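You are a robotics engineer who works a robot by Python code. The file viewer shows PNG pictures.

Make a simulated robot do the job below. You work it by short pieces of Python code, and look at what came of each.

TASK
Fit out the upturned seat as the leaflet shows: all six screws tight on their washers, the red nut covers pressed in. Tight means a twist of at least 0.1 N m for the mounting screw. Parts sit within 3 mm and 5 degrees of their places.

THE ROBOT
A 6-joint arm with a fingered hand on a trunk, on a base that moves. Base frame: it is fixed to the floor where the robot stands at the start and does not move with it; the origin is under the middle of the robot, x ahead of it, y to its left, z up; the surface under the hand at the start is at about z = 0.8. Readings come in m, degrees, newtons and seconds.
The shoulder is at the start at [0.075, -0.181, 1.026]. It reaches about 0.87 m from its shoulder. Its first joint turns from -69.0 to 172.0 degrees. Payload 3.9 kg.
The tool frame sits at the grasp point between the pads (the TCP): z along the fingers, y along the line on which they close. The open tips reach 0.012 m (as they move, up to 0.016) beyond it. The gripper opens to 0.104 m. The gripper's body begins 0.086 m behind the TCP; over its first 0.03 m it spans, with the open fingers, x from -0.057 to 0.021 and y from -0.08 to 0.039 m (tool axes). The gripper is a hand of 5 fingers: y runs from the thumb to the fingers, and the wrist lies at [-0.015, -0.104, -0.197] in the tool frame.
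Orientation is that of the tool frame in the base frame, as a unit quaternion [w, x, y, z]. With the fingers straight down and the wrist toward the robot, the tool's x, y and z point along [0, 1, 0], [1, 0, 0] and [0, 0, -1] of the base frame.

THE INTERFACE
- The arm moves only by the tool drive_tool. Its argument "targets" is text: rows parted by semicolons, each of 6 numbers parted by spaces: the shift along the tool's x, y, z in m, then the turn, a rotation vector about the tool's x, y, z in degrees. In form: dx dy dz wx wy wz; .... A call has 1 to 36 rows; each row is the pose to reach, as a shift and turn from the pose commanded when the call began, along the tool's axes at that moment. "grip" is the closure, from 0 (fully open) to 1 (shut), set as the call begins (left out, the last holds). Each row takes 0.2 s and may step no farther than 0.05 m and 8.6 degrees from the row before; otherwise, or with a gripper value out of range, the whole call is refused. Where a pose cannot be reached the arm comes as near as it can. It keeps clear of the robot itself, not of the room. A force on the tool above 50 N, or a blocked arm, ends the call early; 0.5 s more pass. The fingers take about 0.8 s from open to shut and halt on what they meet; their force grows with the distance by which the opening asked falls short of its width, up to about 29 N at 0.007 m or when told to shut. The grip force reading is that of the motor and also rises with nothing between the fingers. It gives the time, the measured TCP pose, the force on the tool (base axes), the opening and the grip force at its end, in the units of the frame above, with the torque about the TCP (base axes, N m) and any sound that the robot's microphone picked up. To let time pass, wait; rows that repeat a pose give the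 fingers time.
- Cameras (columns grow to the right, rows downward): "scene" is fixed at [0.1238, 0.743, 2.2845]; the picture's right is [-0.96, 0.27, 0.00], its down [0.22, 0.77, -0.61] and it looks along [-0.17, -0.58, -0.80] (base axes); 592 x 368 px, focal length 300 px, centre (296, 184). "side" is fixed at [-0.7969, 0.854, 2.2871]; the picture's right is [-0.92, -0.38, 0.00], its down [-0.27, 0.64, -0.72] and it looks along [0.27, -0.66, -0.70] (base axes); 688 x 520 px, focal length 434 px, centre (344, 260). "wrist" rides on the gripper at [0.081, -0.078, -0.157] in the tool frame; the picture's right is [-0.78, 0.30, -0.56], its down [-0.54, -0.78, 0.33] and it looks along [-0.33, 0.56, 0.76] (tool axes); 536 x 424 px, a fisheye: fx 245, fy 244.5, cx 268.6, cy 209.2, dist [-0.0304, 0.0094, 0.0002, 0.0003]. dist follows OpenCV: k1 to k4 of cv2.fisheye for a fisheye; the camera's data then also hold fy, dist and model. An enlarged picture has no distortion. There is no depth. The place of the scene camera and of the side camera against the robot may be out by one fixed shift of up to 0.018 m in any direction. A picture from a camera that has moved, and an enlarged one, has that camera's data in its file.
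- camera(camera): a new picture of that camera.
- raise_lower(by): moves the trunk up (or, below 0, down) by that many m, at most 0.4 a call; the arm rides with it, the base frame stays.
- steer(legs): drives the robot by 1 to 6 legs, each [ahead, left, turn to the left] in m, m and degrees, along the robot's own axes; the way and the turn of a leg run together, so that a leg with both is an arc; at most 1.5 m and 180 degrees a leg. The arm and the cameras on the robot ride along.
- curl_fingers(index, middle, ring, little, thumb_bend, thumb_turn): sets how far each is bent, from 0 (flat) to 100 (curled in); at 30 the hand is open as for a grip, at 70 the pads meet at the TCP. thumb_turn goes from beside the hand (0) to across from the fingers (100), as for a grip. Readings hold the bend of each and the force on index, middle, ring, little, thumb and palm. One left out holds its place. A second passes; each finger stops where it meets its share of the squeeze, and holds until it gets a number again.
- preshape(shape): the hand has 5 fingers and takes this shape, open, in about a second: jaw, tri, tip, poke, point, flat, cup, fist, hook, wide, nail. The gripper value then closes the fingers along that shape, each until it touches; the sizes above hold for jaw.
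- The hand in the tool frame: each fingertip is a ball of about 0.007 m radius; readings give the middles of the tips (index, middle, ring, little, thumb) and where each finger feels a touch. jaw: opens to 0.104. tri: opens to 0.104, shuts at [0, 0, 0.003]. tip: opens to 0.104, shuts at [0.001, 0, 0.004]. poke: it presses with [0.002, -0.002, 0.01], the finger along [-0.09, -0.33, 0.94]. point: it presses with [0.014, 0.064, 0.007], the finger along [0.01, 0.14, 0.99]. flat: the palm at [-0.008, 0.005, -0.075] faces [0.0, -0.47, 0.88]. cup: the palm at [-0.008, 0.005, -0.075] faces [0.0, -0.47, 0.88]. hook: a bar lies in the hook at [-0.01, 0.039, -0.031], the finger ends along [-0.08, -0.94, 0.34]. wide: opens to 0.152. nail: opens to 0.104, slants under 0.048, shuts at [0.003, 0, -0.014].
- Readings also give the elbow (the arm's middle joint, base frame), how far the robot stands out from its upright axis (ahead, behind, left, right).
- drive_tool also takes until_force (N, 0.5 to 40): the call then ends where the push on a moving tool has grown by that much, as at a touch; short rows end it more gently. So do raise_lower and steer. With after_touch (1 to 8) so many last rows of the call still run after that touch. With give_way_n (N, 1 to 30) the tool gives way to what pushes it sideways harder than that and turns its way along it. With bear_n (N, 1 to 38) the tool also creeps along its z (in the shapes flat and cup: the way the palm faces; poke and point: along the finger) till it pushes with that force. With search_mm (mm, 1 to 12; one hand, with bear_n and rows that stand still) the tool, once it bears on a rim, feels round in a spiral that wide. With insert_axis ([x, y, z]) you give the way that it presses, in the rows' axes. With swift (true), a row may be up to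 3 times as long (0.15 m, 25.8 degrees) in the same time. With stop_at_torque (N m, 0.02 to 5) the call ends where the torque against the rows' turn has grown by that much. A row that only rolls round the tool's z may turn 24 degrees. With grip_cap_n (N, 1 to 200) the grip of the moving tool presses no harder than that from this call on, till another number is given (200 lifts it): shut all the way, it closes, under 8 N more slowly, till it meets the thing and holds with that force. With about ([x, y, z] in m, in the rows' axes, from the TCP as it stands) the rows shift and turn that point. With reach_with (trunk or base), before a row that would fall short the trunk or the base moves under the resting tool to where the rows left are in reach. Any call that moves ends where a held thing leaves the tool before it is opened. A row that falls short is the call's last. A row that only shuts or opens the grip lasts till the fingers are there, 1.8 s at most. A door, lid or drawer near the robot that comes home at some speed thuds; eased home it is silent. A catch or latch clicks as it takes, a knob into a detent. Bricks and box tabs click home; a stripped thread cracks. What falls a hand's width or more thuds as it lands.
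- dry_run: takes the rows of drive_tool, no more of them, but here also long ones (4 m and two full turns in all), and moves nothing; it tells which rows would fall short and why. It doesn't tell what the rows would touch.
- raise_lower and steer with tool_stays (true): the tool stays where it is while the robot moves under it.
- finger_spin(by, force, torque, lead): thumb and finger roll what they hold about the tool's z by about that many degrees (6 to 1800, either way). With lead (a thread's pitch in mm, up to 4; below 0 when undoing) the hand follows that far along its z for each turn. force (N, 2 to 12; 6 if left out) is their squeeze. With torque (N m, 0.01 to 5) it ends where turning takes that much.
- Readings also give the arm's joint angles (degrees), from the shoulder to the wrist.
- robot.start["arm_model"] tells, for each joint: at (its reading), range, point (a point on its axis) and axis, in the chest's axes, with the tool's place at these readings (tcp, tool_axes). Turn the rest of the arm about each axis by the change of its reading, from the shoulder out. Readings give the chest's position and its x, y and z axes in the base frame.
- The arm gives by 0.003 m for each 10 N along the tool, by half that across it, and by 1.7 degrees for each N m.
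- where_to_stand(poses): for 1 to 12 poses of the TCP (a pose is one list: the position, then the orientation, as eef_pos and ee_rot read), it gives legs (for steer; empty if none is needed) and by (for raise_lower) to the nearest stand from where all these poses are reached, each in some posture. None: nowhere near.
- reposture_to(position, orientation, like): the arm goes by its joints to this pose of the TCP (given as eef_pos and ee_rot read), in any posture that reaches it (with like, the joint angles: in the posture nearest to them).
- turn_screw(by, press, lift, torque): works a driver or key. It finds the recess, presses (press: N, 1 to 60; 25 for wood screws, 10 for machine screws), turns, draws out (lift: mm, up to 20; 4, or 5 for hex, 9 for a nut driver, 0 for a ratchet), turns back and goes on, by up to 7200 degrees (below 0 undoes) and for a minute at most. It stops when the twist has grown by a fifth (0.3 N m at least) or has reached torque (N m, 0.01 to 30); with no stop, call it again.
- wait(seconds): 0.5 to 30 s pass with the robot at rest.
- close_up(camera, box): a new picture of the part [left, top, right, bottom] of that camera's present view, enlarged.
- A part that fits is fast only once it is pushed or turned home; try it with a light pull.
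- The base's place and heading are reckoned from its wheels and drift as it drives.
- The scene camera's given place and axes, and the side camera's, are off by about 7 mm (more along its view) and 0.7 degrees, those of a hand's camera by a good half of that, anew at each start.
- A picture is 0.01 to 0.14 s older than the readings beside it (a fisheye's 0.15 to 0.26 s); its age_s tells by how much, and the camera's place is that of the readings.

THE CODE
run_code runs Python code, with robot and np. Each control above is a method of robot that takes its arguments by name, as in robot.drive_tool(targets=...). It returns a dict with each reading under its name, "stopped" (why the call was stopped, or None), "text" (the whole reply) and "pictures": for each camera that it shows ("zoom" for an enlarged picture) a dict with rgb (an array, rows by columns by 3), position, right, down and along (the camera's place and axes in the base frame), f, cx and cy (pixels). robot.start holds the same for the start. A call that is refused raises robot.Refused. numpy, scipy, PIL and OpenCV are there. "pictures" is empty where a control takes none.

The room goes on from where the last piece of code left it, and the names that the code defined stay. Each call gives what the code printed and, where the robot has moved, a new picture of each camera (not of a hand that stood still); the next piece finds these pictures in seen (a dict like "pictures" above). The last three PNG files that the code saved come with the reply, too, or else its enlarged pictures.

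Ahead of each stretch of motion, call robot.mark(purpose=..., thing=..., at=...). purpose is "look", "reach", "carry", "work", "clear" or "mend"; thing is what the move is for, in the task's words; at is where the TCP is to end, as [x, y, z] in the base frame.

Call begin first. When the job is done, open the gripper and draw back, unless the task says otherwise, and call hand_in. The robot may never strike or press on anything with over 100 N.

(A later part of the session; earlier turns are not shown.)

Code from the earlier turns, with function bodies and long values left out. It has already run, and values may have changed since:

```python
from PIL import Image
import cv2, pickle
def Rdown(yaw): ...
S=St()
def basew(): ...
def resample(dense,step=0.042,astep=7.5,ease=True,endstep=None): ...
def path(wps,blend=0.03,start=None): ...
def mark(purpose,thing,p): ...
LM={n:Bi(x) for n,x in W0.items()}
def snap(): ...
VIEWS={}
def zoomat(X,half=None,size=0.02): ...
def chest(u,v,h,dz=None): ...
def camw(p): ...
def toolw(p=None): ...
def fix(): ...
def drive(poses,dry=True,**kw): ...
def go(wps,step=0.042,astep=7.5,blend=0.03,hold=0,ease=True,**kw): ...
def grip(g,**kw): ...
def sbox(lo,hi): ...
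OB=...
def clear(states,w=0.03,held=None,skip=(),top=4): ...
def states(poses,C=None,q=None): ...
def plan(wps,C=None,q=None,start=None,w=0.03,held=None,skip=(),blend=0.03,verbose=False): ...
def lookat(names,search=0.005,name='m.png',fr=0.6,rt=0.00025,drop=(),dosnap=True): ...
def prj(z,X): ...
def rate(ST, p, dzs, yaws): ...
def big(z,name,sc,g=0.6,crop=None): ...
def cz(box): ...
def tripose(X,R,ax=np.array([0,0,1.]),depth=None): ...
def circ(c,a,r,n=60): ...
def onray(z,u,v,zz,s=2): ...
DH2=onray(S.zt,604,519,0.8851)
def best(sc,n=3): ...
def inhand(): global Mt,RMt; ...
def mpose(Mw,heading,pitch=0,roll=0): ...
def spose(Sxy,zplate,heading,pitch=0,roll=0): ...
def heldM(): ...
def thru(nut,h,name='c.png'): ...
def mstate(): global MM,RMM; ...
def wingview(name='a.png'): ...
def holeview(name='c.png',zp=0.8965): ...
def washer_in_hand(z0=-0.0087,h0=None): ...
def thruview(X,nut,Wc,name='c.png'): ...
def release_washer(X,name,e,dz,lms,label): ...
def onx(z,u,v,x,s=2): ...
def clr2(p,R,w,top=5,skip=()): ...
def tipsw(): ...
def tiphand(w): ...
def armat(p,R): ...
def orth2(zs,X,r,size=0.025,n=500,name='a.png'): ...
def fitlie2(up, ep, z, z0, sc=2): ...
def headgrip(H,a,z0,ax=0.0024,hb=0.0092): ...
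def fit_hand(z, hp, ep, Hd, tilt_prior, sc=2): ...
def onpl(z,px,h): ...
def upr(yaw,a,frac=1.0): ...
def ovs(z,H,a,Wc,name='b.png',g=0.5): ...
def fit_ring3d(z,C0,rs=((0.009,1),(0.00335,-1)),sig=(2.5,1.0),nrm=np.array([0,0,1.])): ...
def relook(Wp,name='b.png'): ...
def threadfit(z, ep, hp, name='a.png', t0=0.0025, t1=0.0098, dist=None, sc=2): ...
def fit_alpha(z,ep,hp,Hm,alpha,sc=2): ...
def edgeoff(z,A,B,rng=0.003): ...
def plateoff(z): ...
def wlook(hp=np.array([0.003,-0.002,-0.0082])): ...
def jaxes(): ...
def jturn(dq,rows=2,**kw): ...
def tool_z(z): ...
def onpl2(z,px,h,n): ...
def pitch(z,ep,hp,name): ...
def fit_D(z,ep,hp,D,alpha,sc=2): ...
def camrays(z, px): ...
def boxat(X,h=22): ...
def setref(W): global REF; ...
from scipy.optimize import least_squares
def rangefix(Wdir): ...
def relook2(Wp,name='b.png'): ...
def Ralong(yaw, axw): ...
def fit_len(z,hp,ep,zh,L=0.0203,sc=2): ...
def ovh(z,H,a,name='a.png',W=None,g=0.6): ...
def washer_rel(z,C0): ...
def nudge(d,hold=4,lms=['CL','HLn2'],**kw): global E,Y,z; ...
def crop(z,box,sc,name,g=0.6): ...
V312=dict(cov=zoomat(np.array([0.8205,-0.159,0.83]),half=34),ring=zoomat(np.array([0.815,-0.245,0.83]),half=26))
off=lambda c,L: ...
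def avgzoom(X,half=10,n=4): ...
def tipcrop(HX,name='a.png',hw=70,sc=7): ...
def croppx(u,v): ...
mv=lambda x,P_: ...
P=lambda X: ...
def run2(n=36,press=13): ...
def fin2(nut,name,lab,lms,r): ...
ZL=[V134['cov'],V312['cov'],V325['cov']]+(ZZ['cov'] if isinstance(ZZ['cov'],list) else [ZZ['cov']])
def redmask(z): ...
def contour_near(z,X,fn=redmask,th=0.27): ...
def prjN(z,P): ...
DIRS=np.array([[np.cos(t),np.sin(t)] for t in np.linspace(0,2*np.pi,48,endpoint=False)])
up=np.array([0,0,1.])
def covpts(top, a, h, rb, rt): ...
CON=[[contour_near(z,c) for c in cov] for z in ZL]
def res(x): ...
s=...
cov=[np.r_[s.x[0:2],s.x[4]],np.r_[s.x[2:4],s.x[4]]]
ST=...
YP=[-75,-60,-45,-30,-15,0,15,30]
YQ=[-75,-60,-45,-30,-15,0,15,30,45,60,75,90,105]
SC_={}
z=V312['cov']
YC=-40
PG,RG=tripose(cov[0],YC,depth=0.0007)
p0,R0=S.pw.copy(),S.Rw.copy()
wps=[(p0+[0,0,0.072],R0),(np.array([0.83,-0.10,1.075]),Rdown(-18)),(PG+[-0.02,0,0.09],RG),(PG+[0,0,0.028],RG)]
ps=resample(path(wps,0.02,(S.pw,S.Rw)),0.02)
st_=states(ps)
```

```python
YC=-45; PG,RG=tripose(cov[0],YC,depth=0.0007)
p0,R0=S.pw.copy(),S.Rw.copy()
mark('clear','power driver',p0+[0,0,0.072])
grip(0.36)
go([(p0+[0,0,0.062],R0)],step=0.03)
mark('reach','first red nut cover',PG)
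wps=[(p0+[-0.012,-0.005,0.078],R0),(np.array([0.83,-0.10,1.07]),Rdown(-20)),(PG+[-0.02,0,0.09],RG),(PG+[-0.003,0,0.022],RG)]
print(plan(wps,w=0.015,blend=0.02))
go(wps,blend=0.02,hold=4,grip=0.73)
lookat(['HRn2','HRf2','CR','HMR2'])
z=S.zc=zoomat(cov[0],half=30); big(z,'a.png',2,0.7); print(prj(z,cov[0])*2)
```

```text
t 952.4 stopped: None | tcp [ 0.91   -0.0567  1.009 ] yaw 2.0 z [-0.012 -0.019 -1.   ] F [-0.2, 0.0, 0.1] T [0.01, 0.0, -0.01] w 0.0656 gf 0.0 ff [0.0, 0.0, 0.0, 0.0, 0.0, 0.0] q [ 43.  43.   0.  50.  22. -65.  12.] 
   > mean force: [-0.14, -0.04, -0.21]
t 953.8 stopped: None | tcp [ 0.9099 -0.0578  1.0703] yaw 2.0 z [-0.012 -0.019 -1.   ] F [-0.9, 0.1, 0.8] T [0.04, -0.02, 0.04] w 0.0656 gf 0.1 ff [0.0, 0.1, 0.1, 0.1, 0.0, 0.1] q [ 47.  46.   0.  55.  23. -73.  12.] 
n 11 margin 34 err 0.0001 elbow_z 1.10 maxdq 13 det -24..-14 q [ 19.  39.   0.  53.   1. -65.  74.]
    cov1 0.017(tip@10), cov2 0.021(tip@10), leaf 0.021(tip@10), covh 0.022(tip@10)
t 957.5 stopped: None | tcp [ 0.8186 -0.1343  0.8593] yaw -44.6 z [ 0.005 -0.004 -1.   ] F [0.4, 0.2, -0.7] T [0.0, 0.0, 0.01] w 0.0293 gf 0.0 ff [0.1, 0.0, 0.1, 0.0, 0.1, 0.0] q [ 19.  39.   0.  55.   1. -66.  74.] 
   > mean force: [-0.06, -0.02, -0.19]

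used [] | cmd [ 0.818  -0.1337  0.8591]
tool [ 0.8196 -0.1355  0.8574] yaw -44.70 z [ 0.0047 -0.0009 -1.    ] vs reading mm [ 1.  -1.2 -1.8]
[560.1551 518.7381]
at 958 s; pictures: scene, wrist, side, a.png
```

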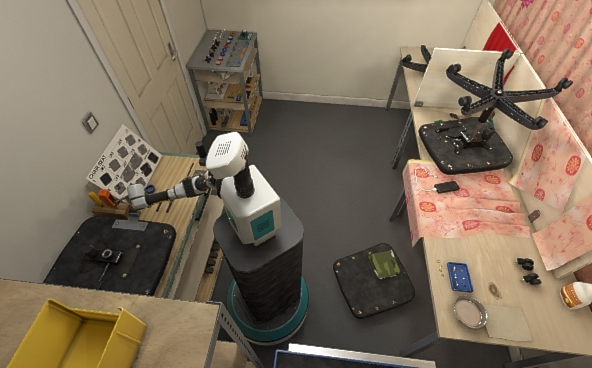

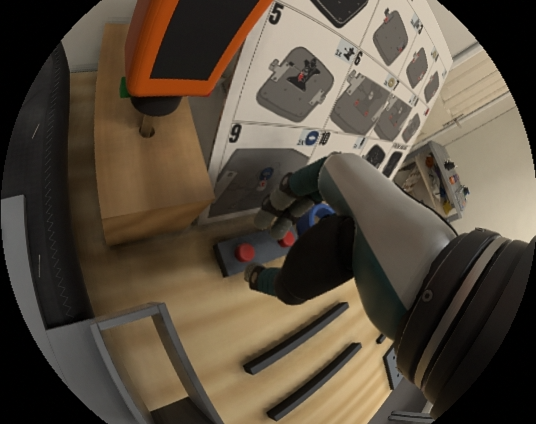

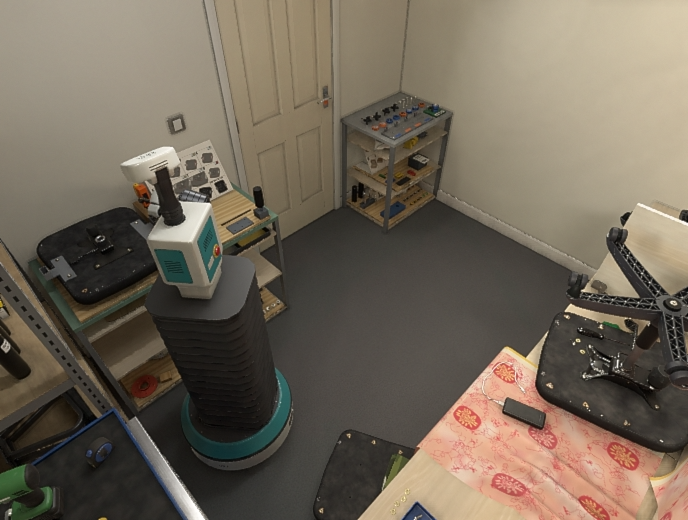

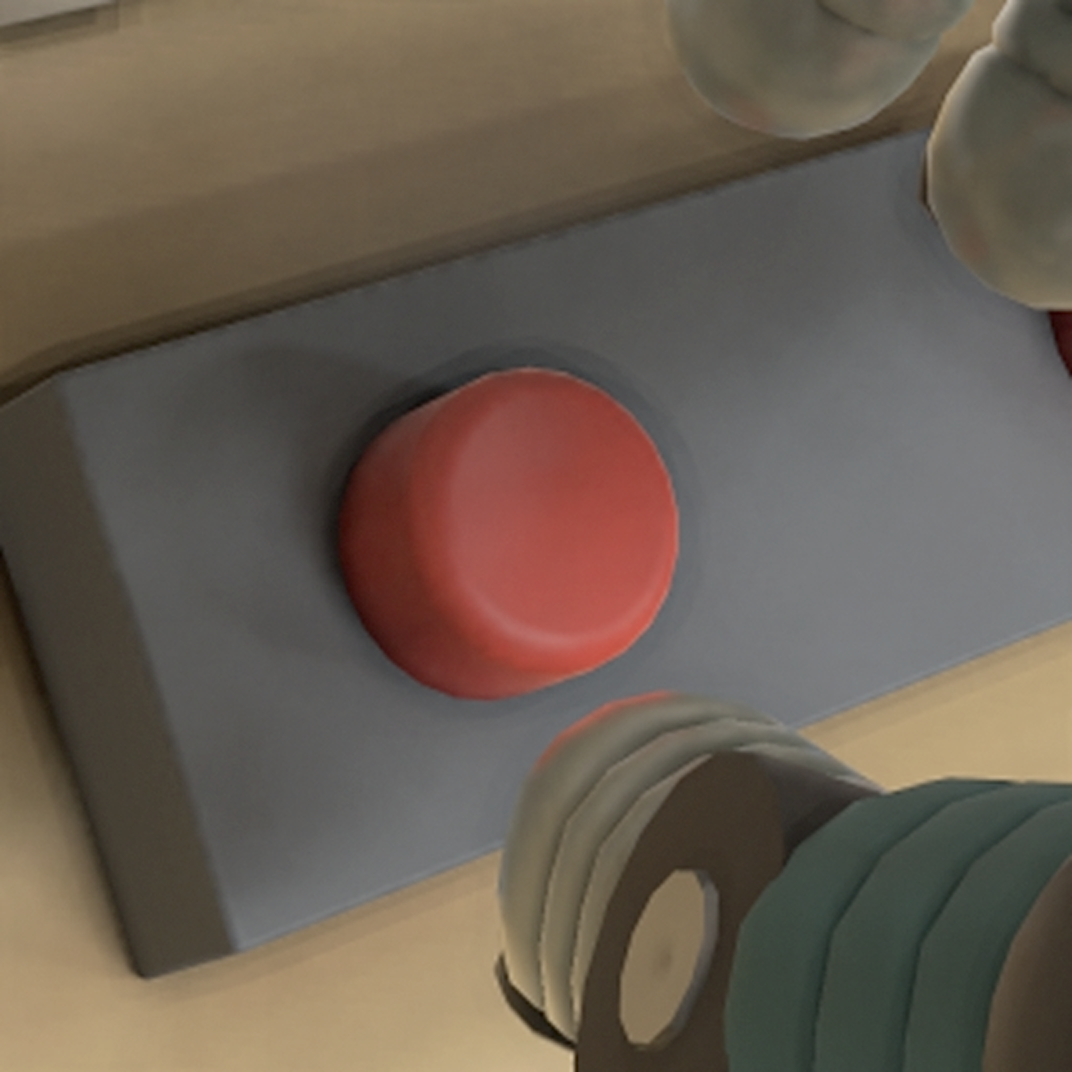

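```python
CH,CRB,CRT=0.0086,0.0078,0.0079
def fitcov(z,X0,free_z=True,fn=redmask,th=0.27,dirs=DIRS,a=-up):
    cc=contour_near(z,X0,fn,th); sup=(cc@dirs.T).max(0)
    f=lambda x:((prjN(z,covpts(X0+np.r_[x[:2],x[2] if free_z else 0],a,CH,CRB,CRT))@dirs.T).max(0)-sup)/0.5
    s=least_squares(f,np.zeros(3),x_scale=[1e-3]*3,loss='soft_l1'); X=X0+np.r_[s.x[:2],s.x[2] if free_z else 0]; print('cover',X.round(5),'d mm',((X-X0)*1000).round(2),'rms px',(np.sqrt(np.mean(s.fun**2))*0.5).round(2)); return X
X1=fitcov(z,cov[0]); X2=fitcov(z,cov[0],False)
a,b=onray(z,65,373,0.8258),onray(z,236,948,0.8258); print(a,b,np.linalg.norm(a-b))
z2=zoomat(cov[0],half=90); big(z2,'a.png',2,0.7); print(S.r['fingertips'])
for P_ in (DH2,[0.8545,-0.1048,0.816],[0.8342,-0.1133,0.8258],[0.805,-0.1137,0.8258]): print((prj(z2,P_)+.5)*2-.5)
```

```text
cover [ 0.8206 -0.1336  0.8337] d mm [ 0.32 -0.02 -0.68] rms px 0.65
cover [ 0.8206 -0.1331  0.8344] d mm [0.31 0.4  0.  ] rms px 0.74
[ 0.8354 -0.1142  0.8258] [ 0.8061 -0.1135  0.8258] 0.02935515217951252
[[0.0074, 0.0218, 0.0038], [-0.0089, 0.0214, 0.0038], [-0.025, -0.0067, -0.0549], [-0.036, -0.0086, -0.0624], [0.0005, -0.0211, 0.0023]]
[ -16.1521 -189.2557]
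[316.9891 351.7233]
[421.5479 439.4434]
[479.2013 611.0123]
at 958 s; pictures: a.png
```

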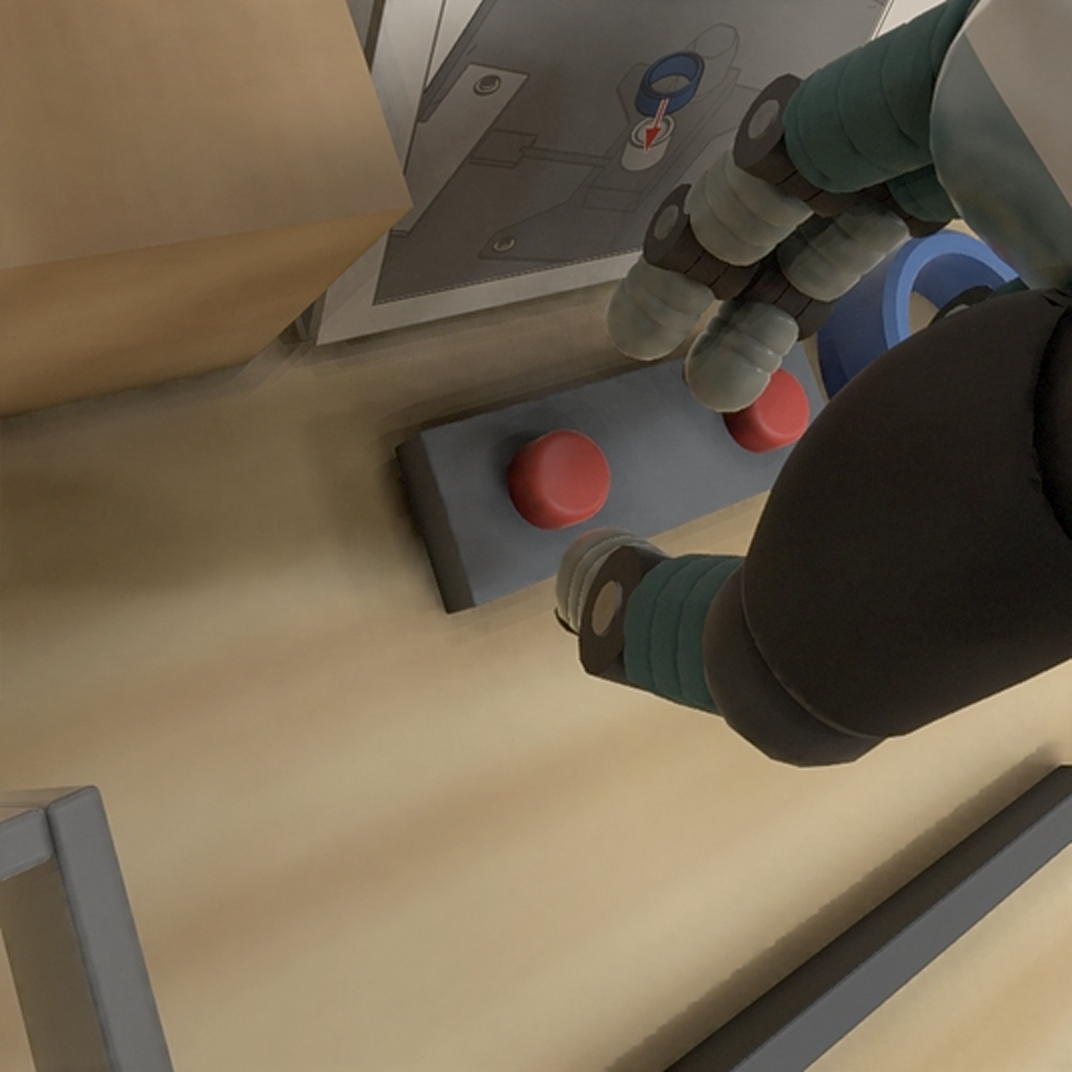

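```python
XC=np.array([0.8206,-0.1334,0.834]); RG=Rdown(-45)
PG=XC-RG@np.array([-0.0005,0.001,0]); PG[2]=0.8258+0.0110
ps=[(PG+[0,0,dz],RG) for dz in(0.017,0.011,0.006,0.003,0.0015,0.0005,-0.0005,-0.0015)]
r=drive(ps,until_force=1.5)
r0=S.pw.copy(); snap(); fix()
z=S.zc=cz([226,216,286,276]); big(z,'a.png',2,0.7); print(S.r['fingertips'])
```

```text
t 959.8 stopped: stopped in row 8: the force on the tool changed by as much as was asked; the commanded pose now lies on the row's line, as far along as the tool got | tcp [ 0.8187 -0.1304  0.8398] yaw -45.2 z [-0.006 -0.002 -1.   ] F [1.6, -0.2, 2.4] T [-0.08, 0.0, 0.0] w 0.0293 gf 0.0 ff [0.0, 2.1, 0.0, 0.0, 0.0, 0.0] q [ 22.  37.   0.  48.  -2. -63.  74.] 
   > touch: [-, [-0.0122, 0.0192, 0.013], -, -, -]
   > stopped in row 8: the force on the tool changed by as much as was asked; the commanded pose now lies on the row's line, as far along as the tool got
tool [ 0.8198 -0.1309  0.8388] yaw -45.16 z [-0.0025 -0.0028 -1.    ] vs reading mm [ 1.1 -0.6 -1. ]
[[0.0074, 0.0218, 0.0038], [-0.0089, 0.0214, 0.0038], [-0.025, -0.0067, -0.0549], [-0.036, -0.0086, -0.0624], [0.0005, -0.0211, 0.0023]]
at 960 s; pictures: scene, wrist, side, a.png
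```

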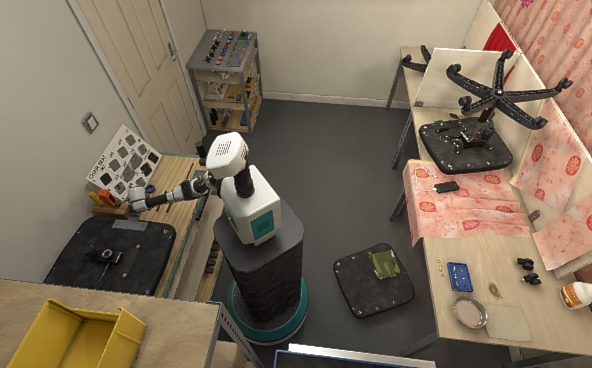

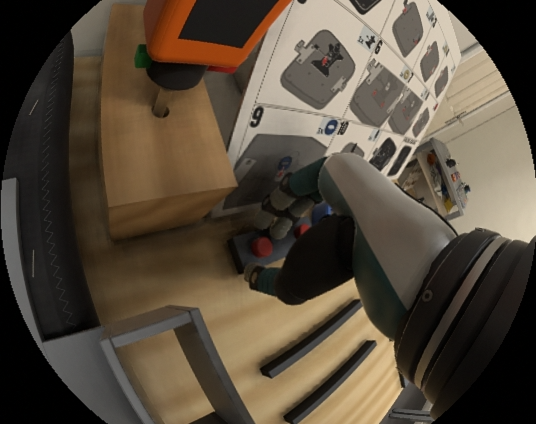

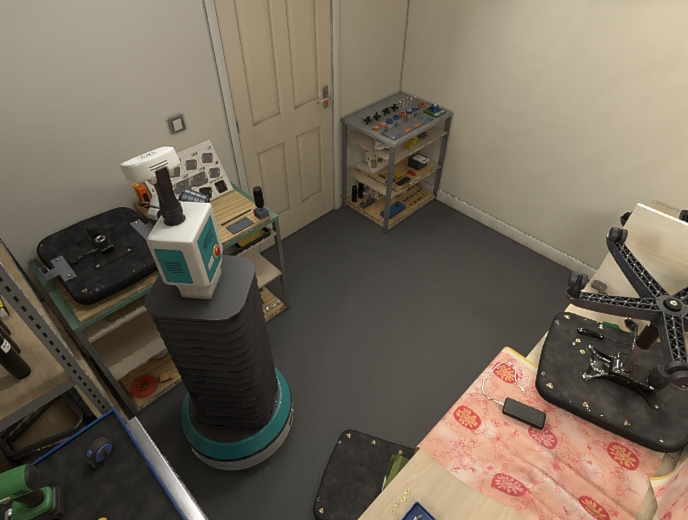

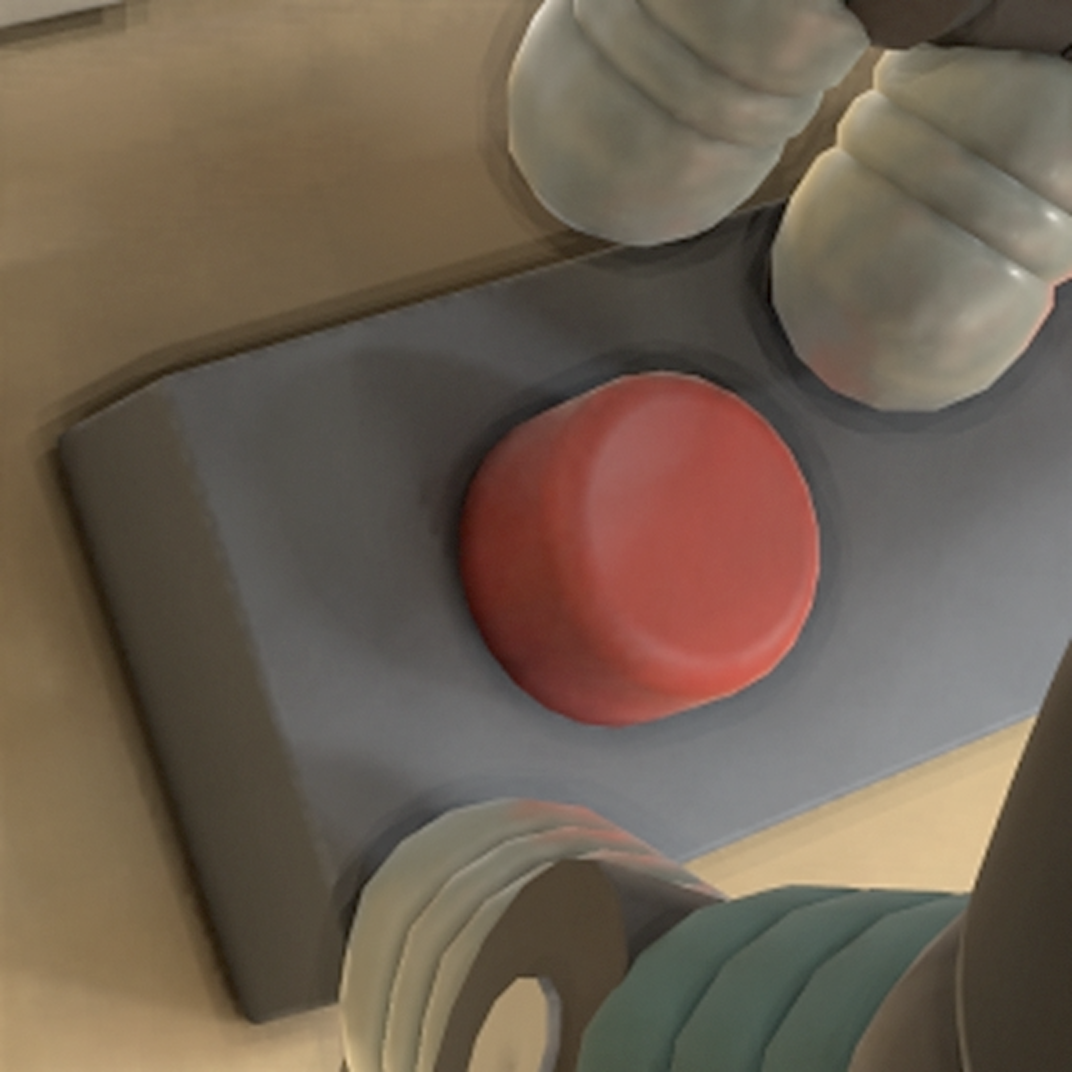

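```python
X1=fitcov(z,XC); X2=fitcov(z,np.r_[XC[:2],S.pw[2]-0.0044],False)
print('in tool',(S.Rw.T@(X1-S.pw)*1000).round(2),(S.Rw.T@(X2-S.pw)*1000).round(2))
```

```text
cover [ 0.8197 -0.1332  0.8361] d mm [-0.93  0.23  2.11] rms px 0.76
cover [ 0.8196 -0.1344  0.8344] d mm [-0.95 -1.02  0.  ] rms px 1.19
in tool [-1.63  1.52  2.67] [-2.52  2.39  4.41]
at 960 s; pictures: none, as the robot has not moved
```

```python
p=S.pw+[-0.0003,-0.0013,0.0003]
drive([(p,S.Rw)]*3,dry=False)
r=drive([(S.pw,S.Rw)]*3,dry=False,grip=1.0,grip_cap_n=5)
snap(); fix(); z=S.zc=cz([226,216,286,276]); big(z,'a.png',2,0.7); print(S.r['fingertips'])
```

```text
t 960.7 stopped: None | tcp [ 0.8183 -0.1313  0.8399] yaw -45.2 z [-0.008 -0.003 -1.   ] F [0.2, 0.3, 1.0] T [0.02, -0.02, -0.01] w 0.029 gf 0.0 ff [0.0, 0.7, 0.0, 0.0, 0.0, 0.0] q [ 21.  37.   0.  48.  -1. -63.  74.] 
   > mean force: [0.68, 0.39, 1.2]
   > touch: [-, [-0.0121, 0.0188, 0.0119], -, -, -]
t 962.1 stopped: None | tcp [ 0.8186 -0.1325  0.8399] yaw -45.2 z [-0.006 -0.002 -1.   ] F [-1.0, -1.2, 2.3] T [-0.01, 0.02, -0.01] w 0.0081 gf 4.7 ff [0.1, 4.5, 0.1, 0.0, 3.7, 0.0] q [ 21.  37.   0.  48.  -1. -63.  74.] 
   > mean force: [0.14, -0.04, 1.56]
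   > touch: [-, [-0.0066, 0.0075, 0.0079], -, -, [0.0016, -0.0088, 0.0052]]
tool [ 0.8189 -0.1331  0.8395] yaw -45.10 z [-0.0067 -0.0013 -1.    ] vs reading mm [ 0.4 -0.6 -0.3]
[[0.0081, 0.0139, 0.0043], [-0.0083, 0.01, 0.0045], [-0.0252, -0.0075, -0.0559], [-0.0359, -0.0087, -0.0636], [-0.0004, -0.0126, 0.0028]]
at 962 s; pictures: scene, wrist, side, a.png
```

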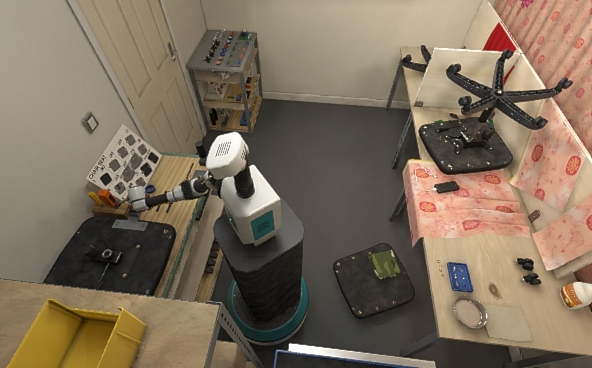

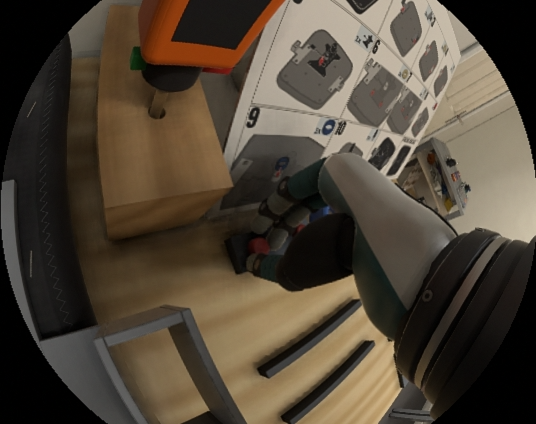

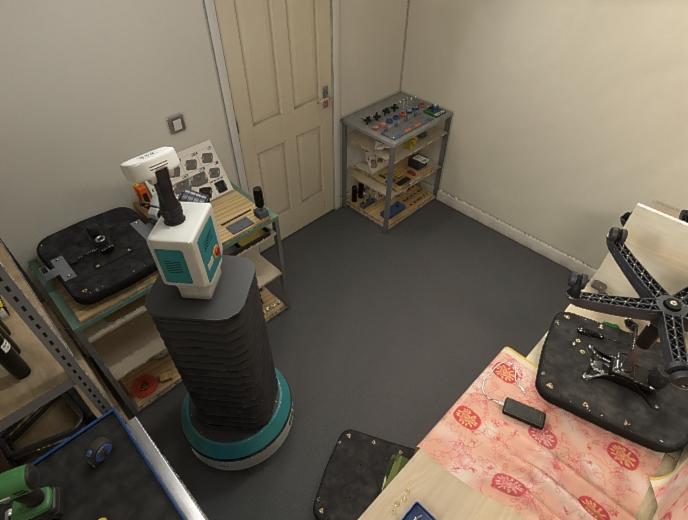

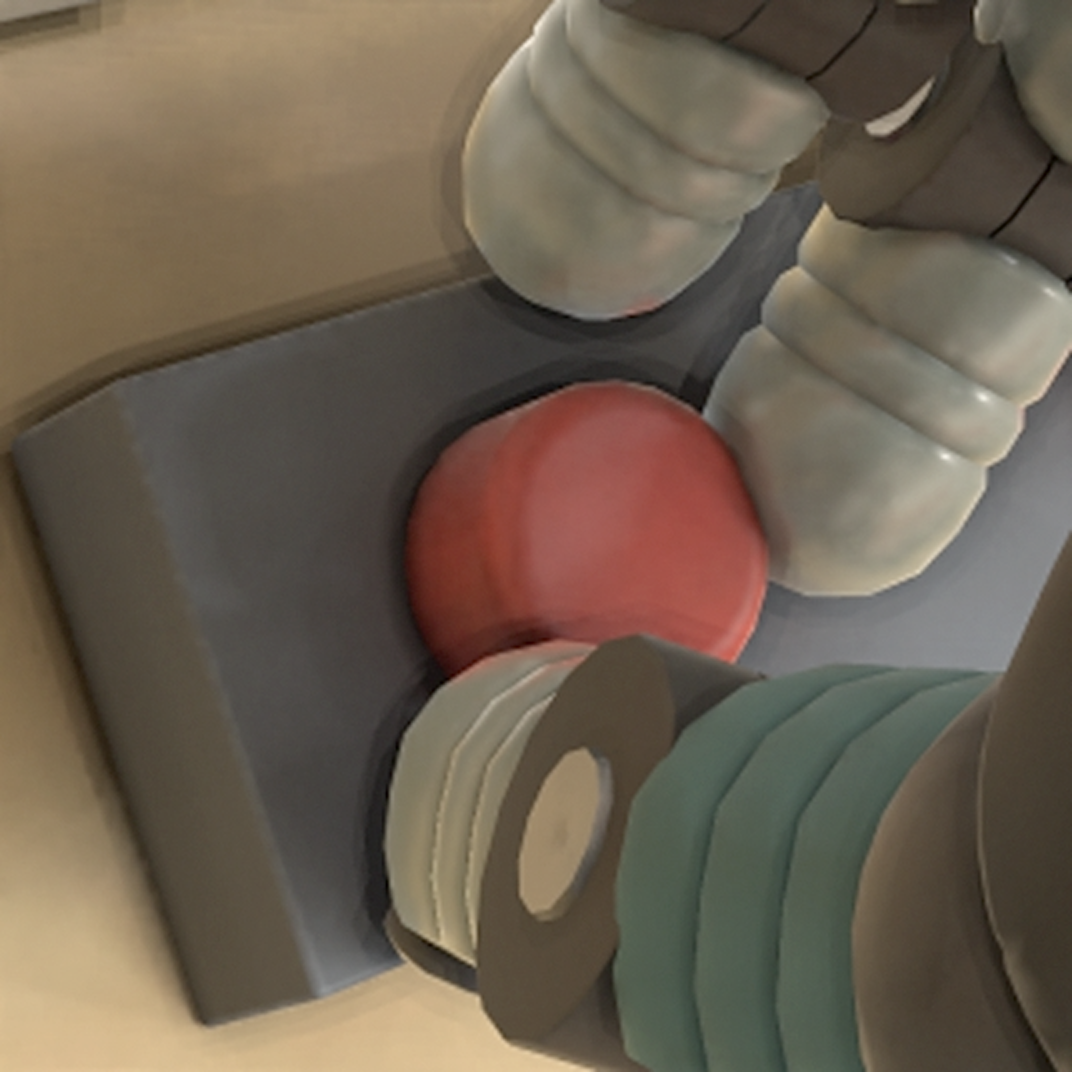

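```python
r=drive([(S.pw,S.Rw)]*3,dry=False,grip=1.0,grip_cap_n=8)
snap(); fix(); z=S.zc=cz([226,216,286,276]); big(z,'a.png',2,0.7); print(S.r['fingertips'],S.r['bend'])
```

```text
t 962.9 stopped: None | tcp [ 0.8187 -0.1328  0.8399] yaw -45.2 z [-0.008 -0.003 -1.   ] F [-0.7, -0.8, 1.9] T [0.0, 0.05, -0.01] w 0.007 gf 8.3 ff [2.0, 8.5, 0.0, 0.0, 7.3, 0.0] q [ 21.  37.   0.  48.  -1. -63.  74.] 
   > mean force: [-0.32, -0.33, 1.84]
   > touch: [[0.0048, 0.0084, 0.0031], [-0.007, 0.0059, 0.0093], -, -, [0.0009, -0.0063, 0.0034]]
tool [ 0.8199 -0.1333  0.8384] yaw -45.29 z [-0.0051 -0.0031 -1.    ] vs reading mm [ 1.2 -0.5 -1.4]
[[0.0092, 0.0116, 0.0038], [-0.009, 0.0094, 0.0055], [-0.0246, -0.0068, -0.0632], [-0.0362, -0.0068, -0.068], [0.0009, -0.012, 0.0031]] [66.0, 68.0, 100.0, 100.0, 67.0, 100.0]
at 963 s; pictures: scene, wrist, side, a.png
```

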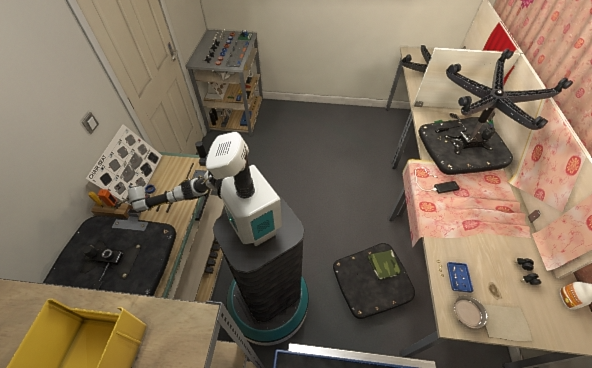

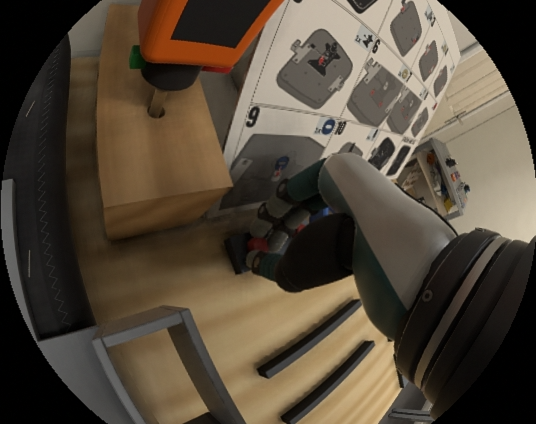

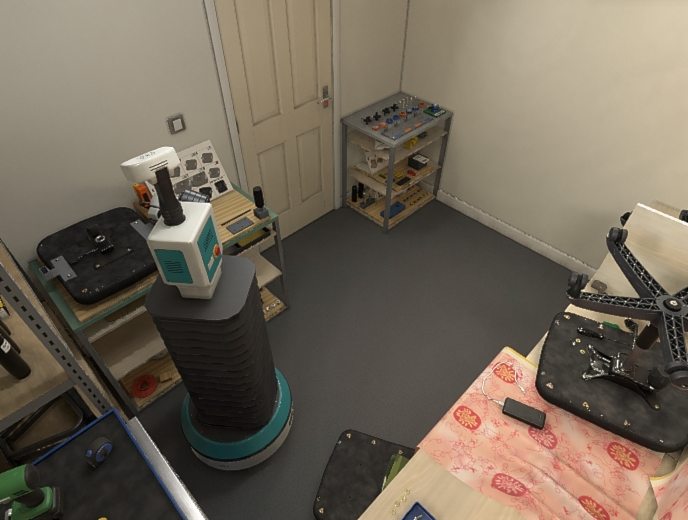

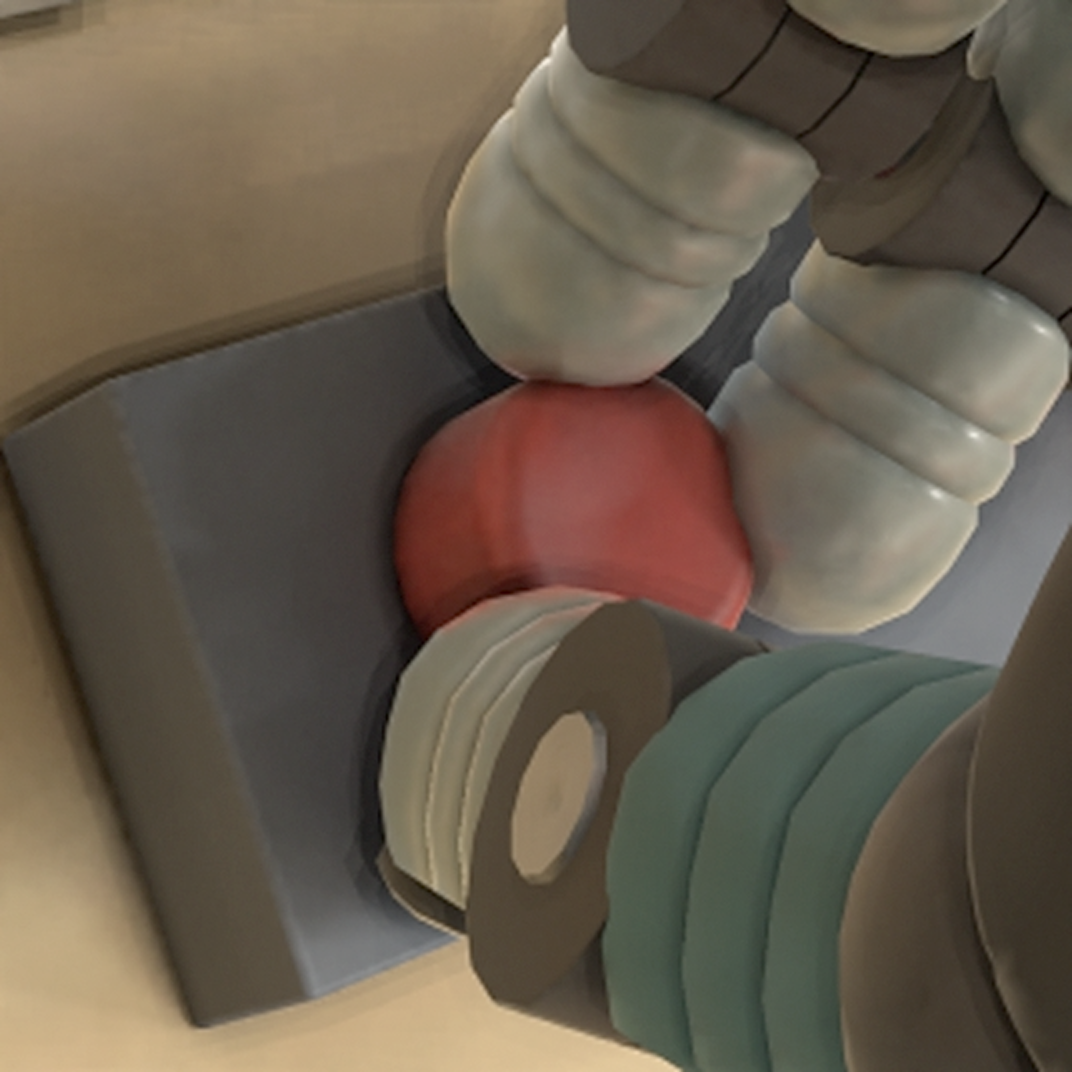

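```python
ZC0=z; mark('carry','first red nut cover',LM['CR']+[0,0,0.014])
p0,R0=S.pw.copy(),S.Rw.copy()
r=drive([(p0+[0,0,dz],R0) for dz in(0.002,0.005,0.009,0.014,0.02,0.024,0.024,0.024)],dry=False)
snap(); fix(); z=S.zc=cz([226,216,286,276]); big(z,'a.png',2,0.7); print(S.r['fingertips'],S.r['bend'])
zs=robot.close_up(camera='scene',box=[128,192,146,210])['pictures']['zoom']; big(zs,'b.png',2,0.7)
```

```text
t 964.7 stopped: None | tcp [ 0.819  -0.1311  0.8638] yaw -45.3 z [-0.004 -0.001 -1.   ] F [0.5, 0.1, -0.6] T [0.02, -0.03, 0.03] w 0.0064 gf 7.9 ff [1.9, 5.8, 0.0, 0.1, 7.2, 0.1] q [ 19.  39.   0.  55.   1. -68.  74.] 
   > mean force: [-0.13, -0.16, -0.19]
   > touch: [[0.0056, 0.0085, 0.0041], [-0.005, 0.0064, 0.0046], -, -, [0.0013, -0.0064, 0.0033]]
tool [ 0.8206 -0.1329  0.8618] yaw -45.21 z [-0.0042 -0.0013 -1.    ] vs reading mm [ 1.7 -1.8 -1.9]
[[0.0092, 0.0116, 0.0038], [-0.0081, 0.0089, 0.0038], [-0.0249, -0.0059, -0.065], [-0.0375, -0.0051, -0.0709], [0.0, -0.0112, 0.003]] [66.0, 68.0, 100.0, 100.0, 68.0, 100.0]
at 965 s; pictures: scene, wrist, side, a.png, b.png
```

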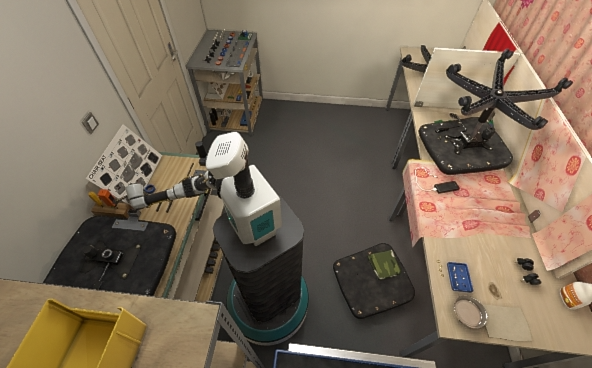

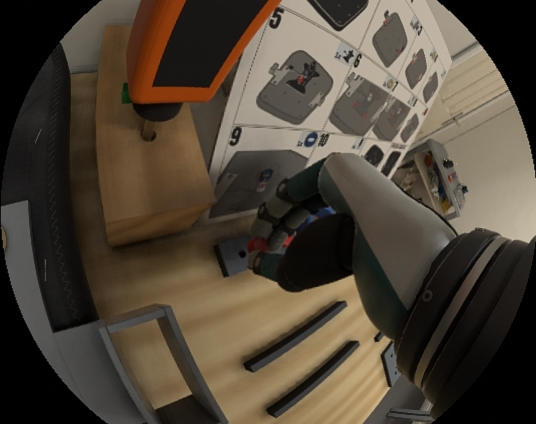

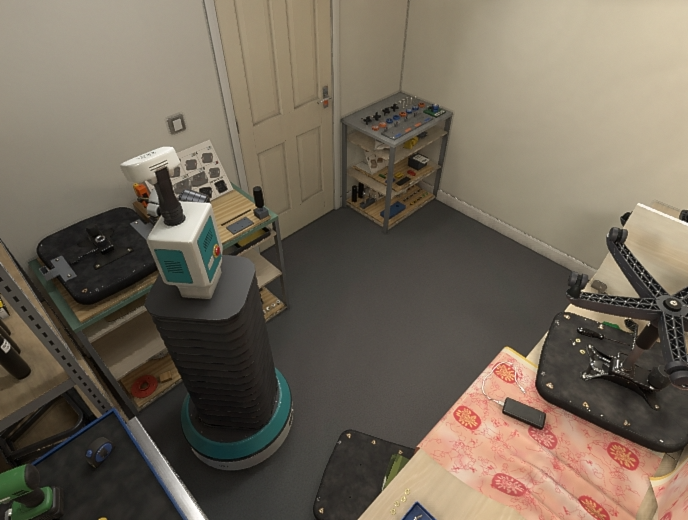

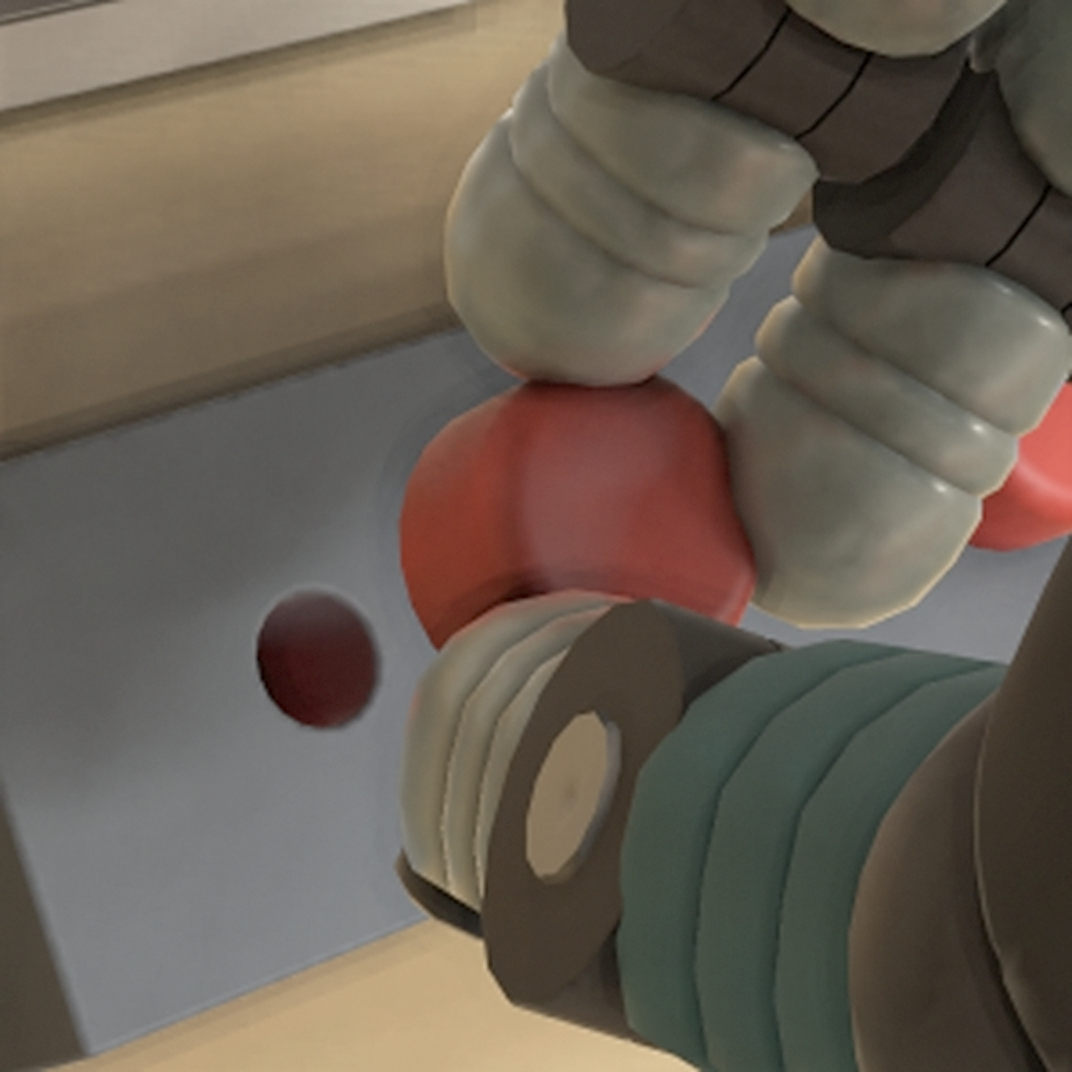

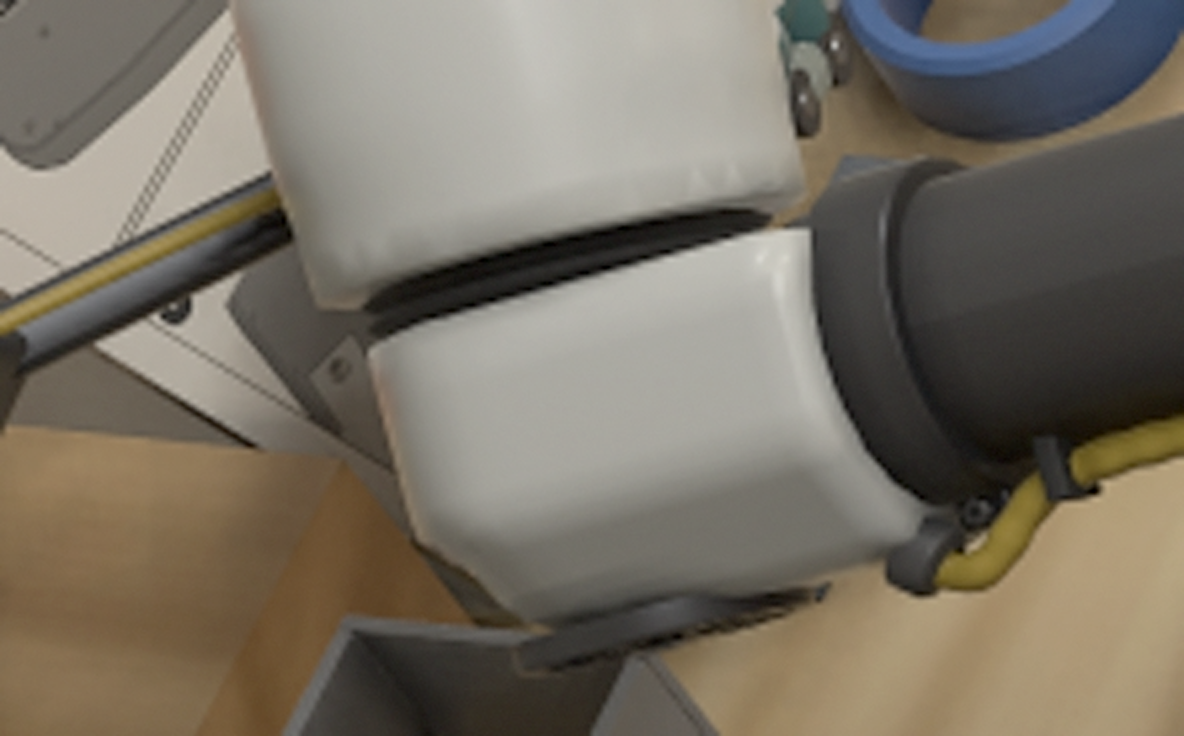

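```python
from scipy.spatial import ConvexHull
def hull_dist(P2,pts):
    h=ConvexHull(P2); return (pts@h.equations[:,:2].T+h.equations[:,2]).max(1)
def redpts(z,X,th=0.27):
    # contour points of the red head whose outside is not a finger in front of it
    return contour_near(z,X,redmask,th)
def fit_held(z,T0,a0=np.array([0,0,1.]),arcs=((128,222),(293,312),(8,22)),zt=None,name='a.png',wa=0.15):
    pw,Rw=toolw(VIEWS[z['view']]); cc=redpts(z,pw+Rw@(T0+a0*0.004)); c0=prj(z,pw+Rw@(T0+a0*0.0043)); ang=np.degrees(np.arctan2(*(cc-c0).T[::-1]))%360
    sel=np.zeros(len(cc),bool)
    for a_,b_ in arcs: sel|=(ang>=a_)&(ang<=b_)
    pts=cc[sel][::3]; zt=T0[2] if zt is None else zt
    def mod(x): a=np.r_[x[2:4],1.]; a/=np.linalg.norm(a); return np.r_[x[:2],zt],a
    def f(x): T,a=mod(x); return np.r_[hull_dist(prjN(z,covpts(pw+Rw@T,Rw@a,CH,CRB,CRT)),pts)/2.0,(x[2:4]-a0[:2])/wa]
    s=least_squares(f,np.r_[T0[:2],a0[:2]],x_scale=[1e-3,1e-3,0.05,0.05],loss='soft_l1'); T,a=mod(s.x)
    v=cv2.resize(np.clip(255*(z['rgb']/255.)**0.7,0,255).astype('uint8'),None,fx=2,fy=2,interpolation=cv2.INTER_CUBIC)
    for q in pts: cv2.circle(v,tuple(((q+.5)*2-.5).round().astype(int).tolist()),1,(255,255,0),-1)
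    for c,r_,col in((T+a*0.001,CRT,(0,255,0)),(T+a*CH,CRB,(0,255,255)),(T+a*(CH+0.008),0.0029,(255,255,255))):
        for q in prjN(z,circ(pw+Rw@c,Rw@a,r_,48)): cv2.circle(v,tuple(((q+.5)*2-.5).round().astype(int).tolist()),1,col,-1)
    if name: Image.fromarray(v).save(name)
    print('top',(T*1000).round(2),'axis',a.round(3),'bottom',((T+a*CH)*1000).round(2),'rms px',(np.sqrt(np.mean(s.fun[:-2]**2))*2).round(2),len(pts)); return T,a
T0=np.array([0,0.001,0.0038])
Ta,aa=fit_held(ZC0,T0,name='a.png'); Tb,ab=fit_held(S.zc,T0,name='b.png')
print('vertical in tool',toolw(VIEWS[ZC0['view']])[1].T@-up)
```

```text
top [6.67 3.11 3.8 ] axis [-0.56  -0.817  0.139] bottom [ 1.86 -3.91  4.99] rms px 5.73 233
top [6.35 3.15 3.8 ] axis [-0.578 -0.807  0.124] bottom [ 1.38 -3.79  4.87] rms px 5.24 225
vertical in tool [0.0058 0.0014 1.    ]
at 965 s; pictures: a.png, b.png
```

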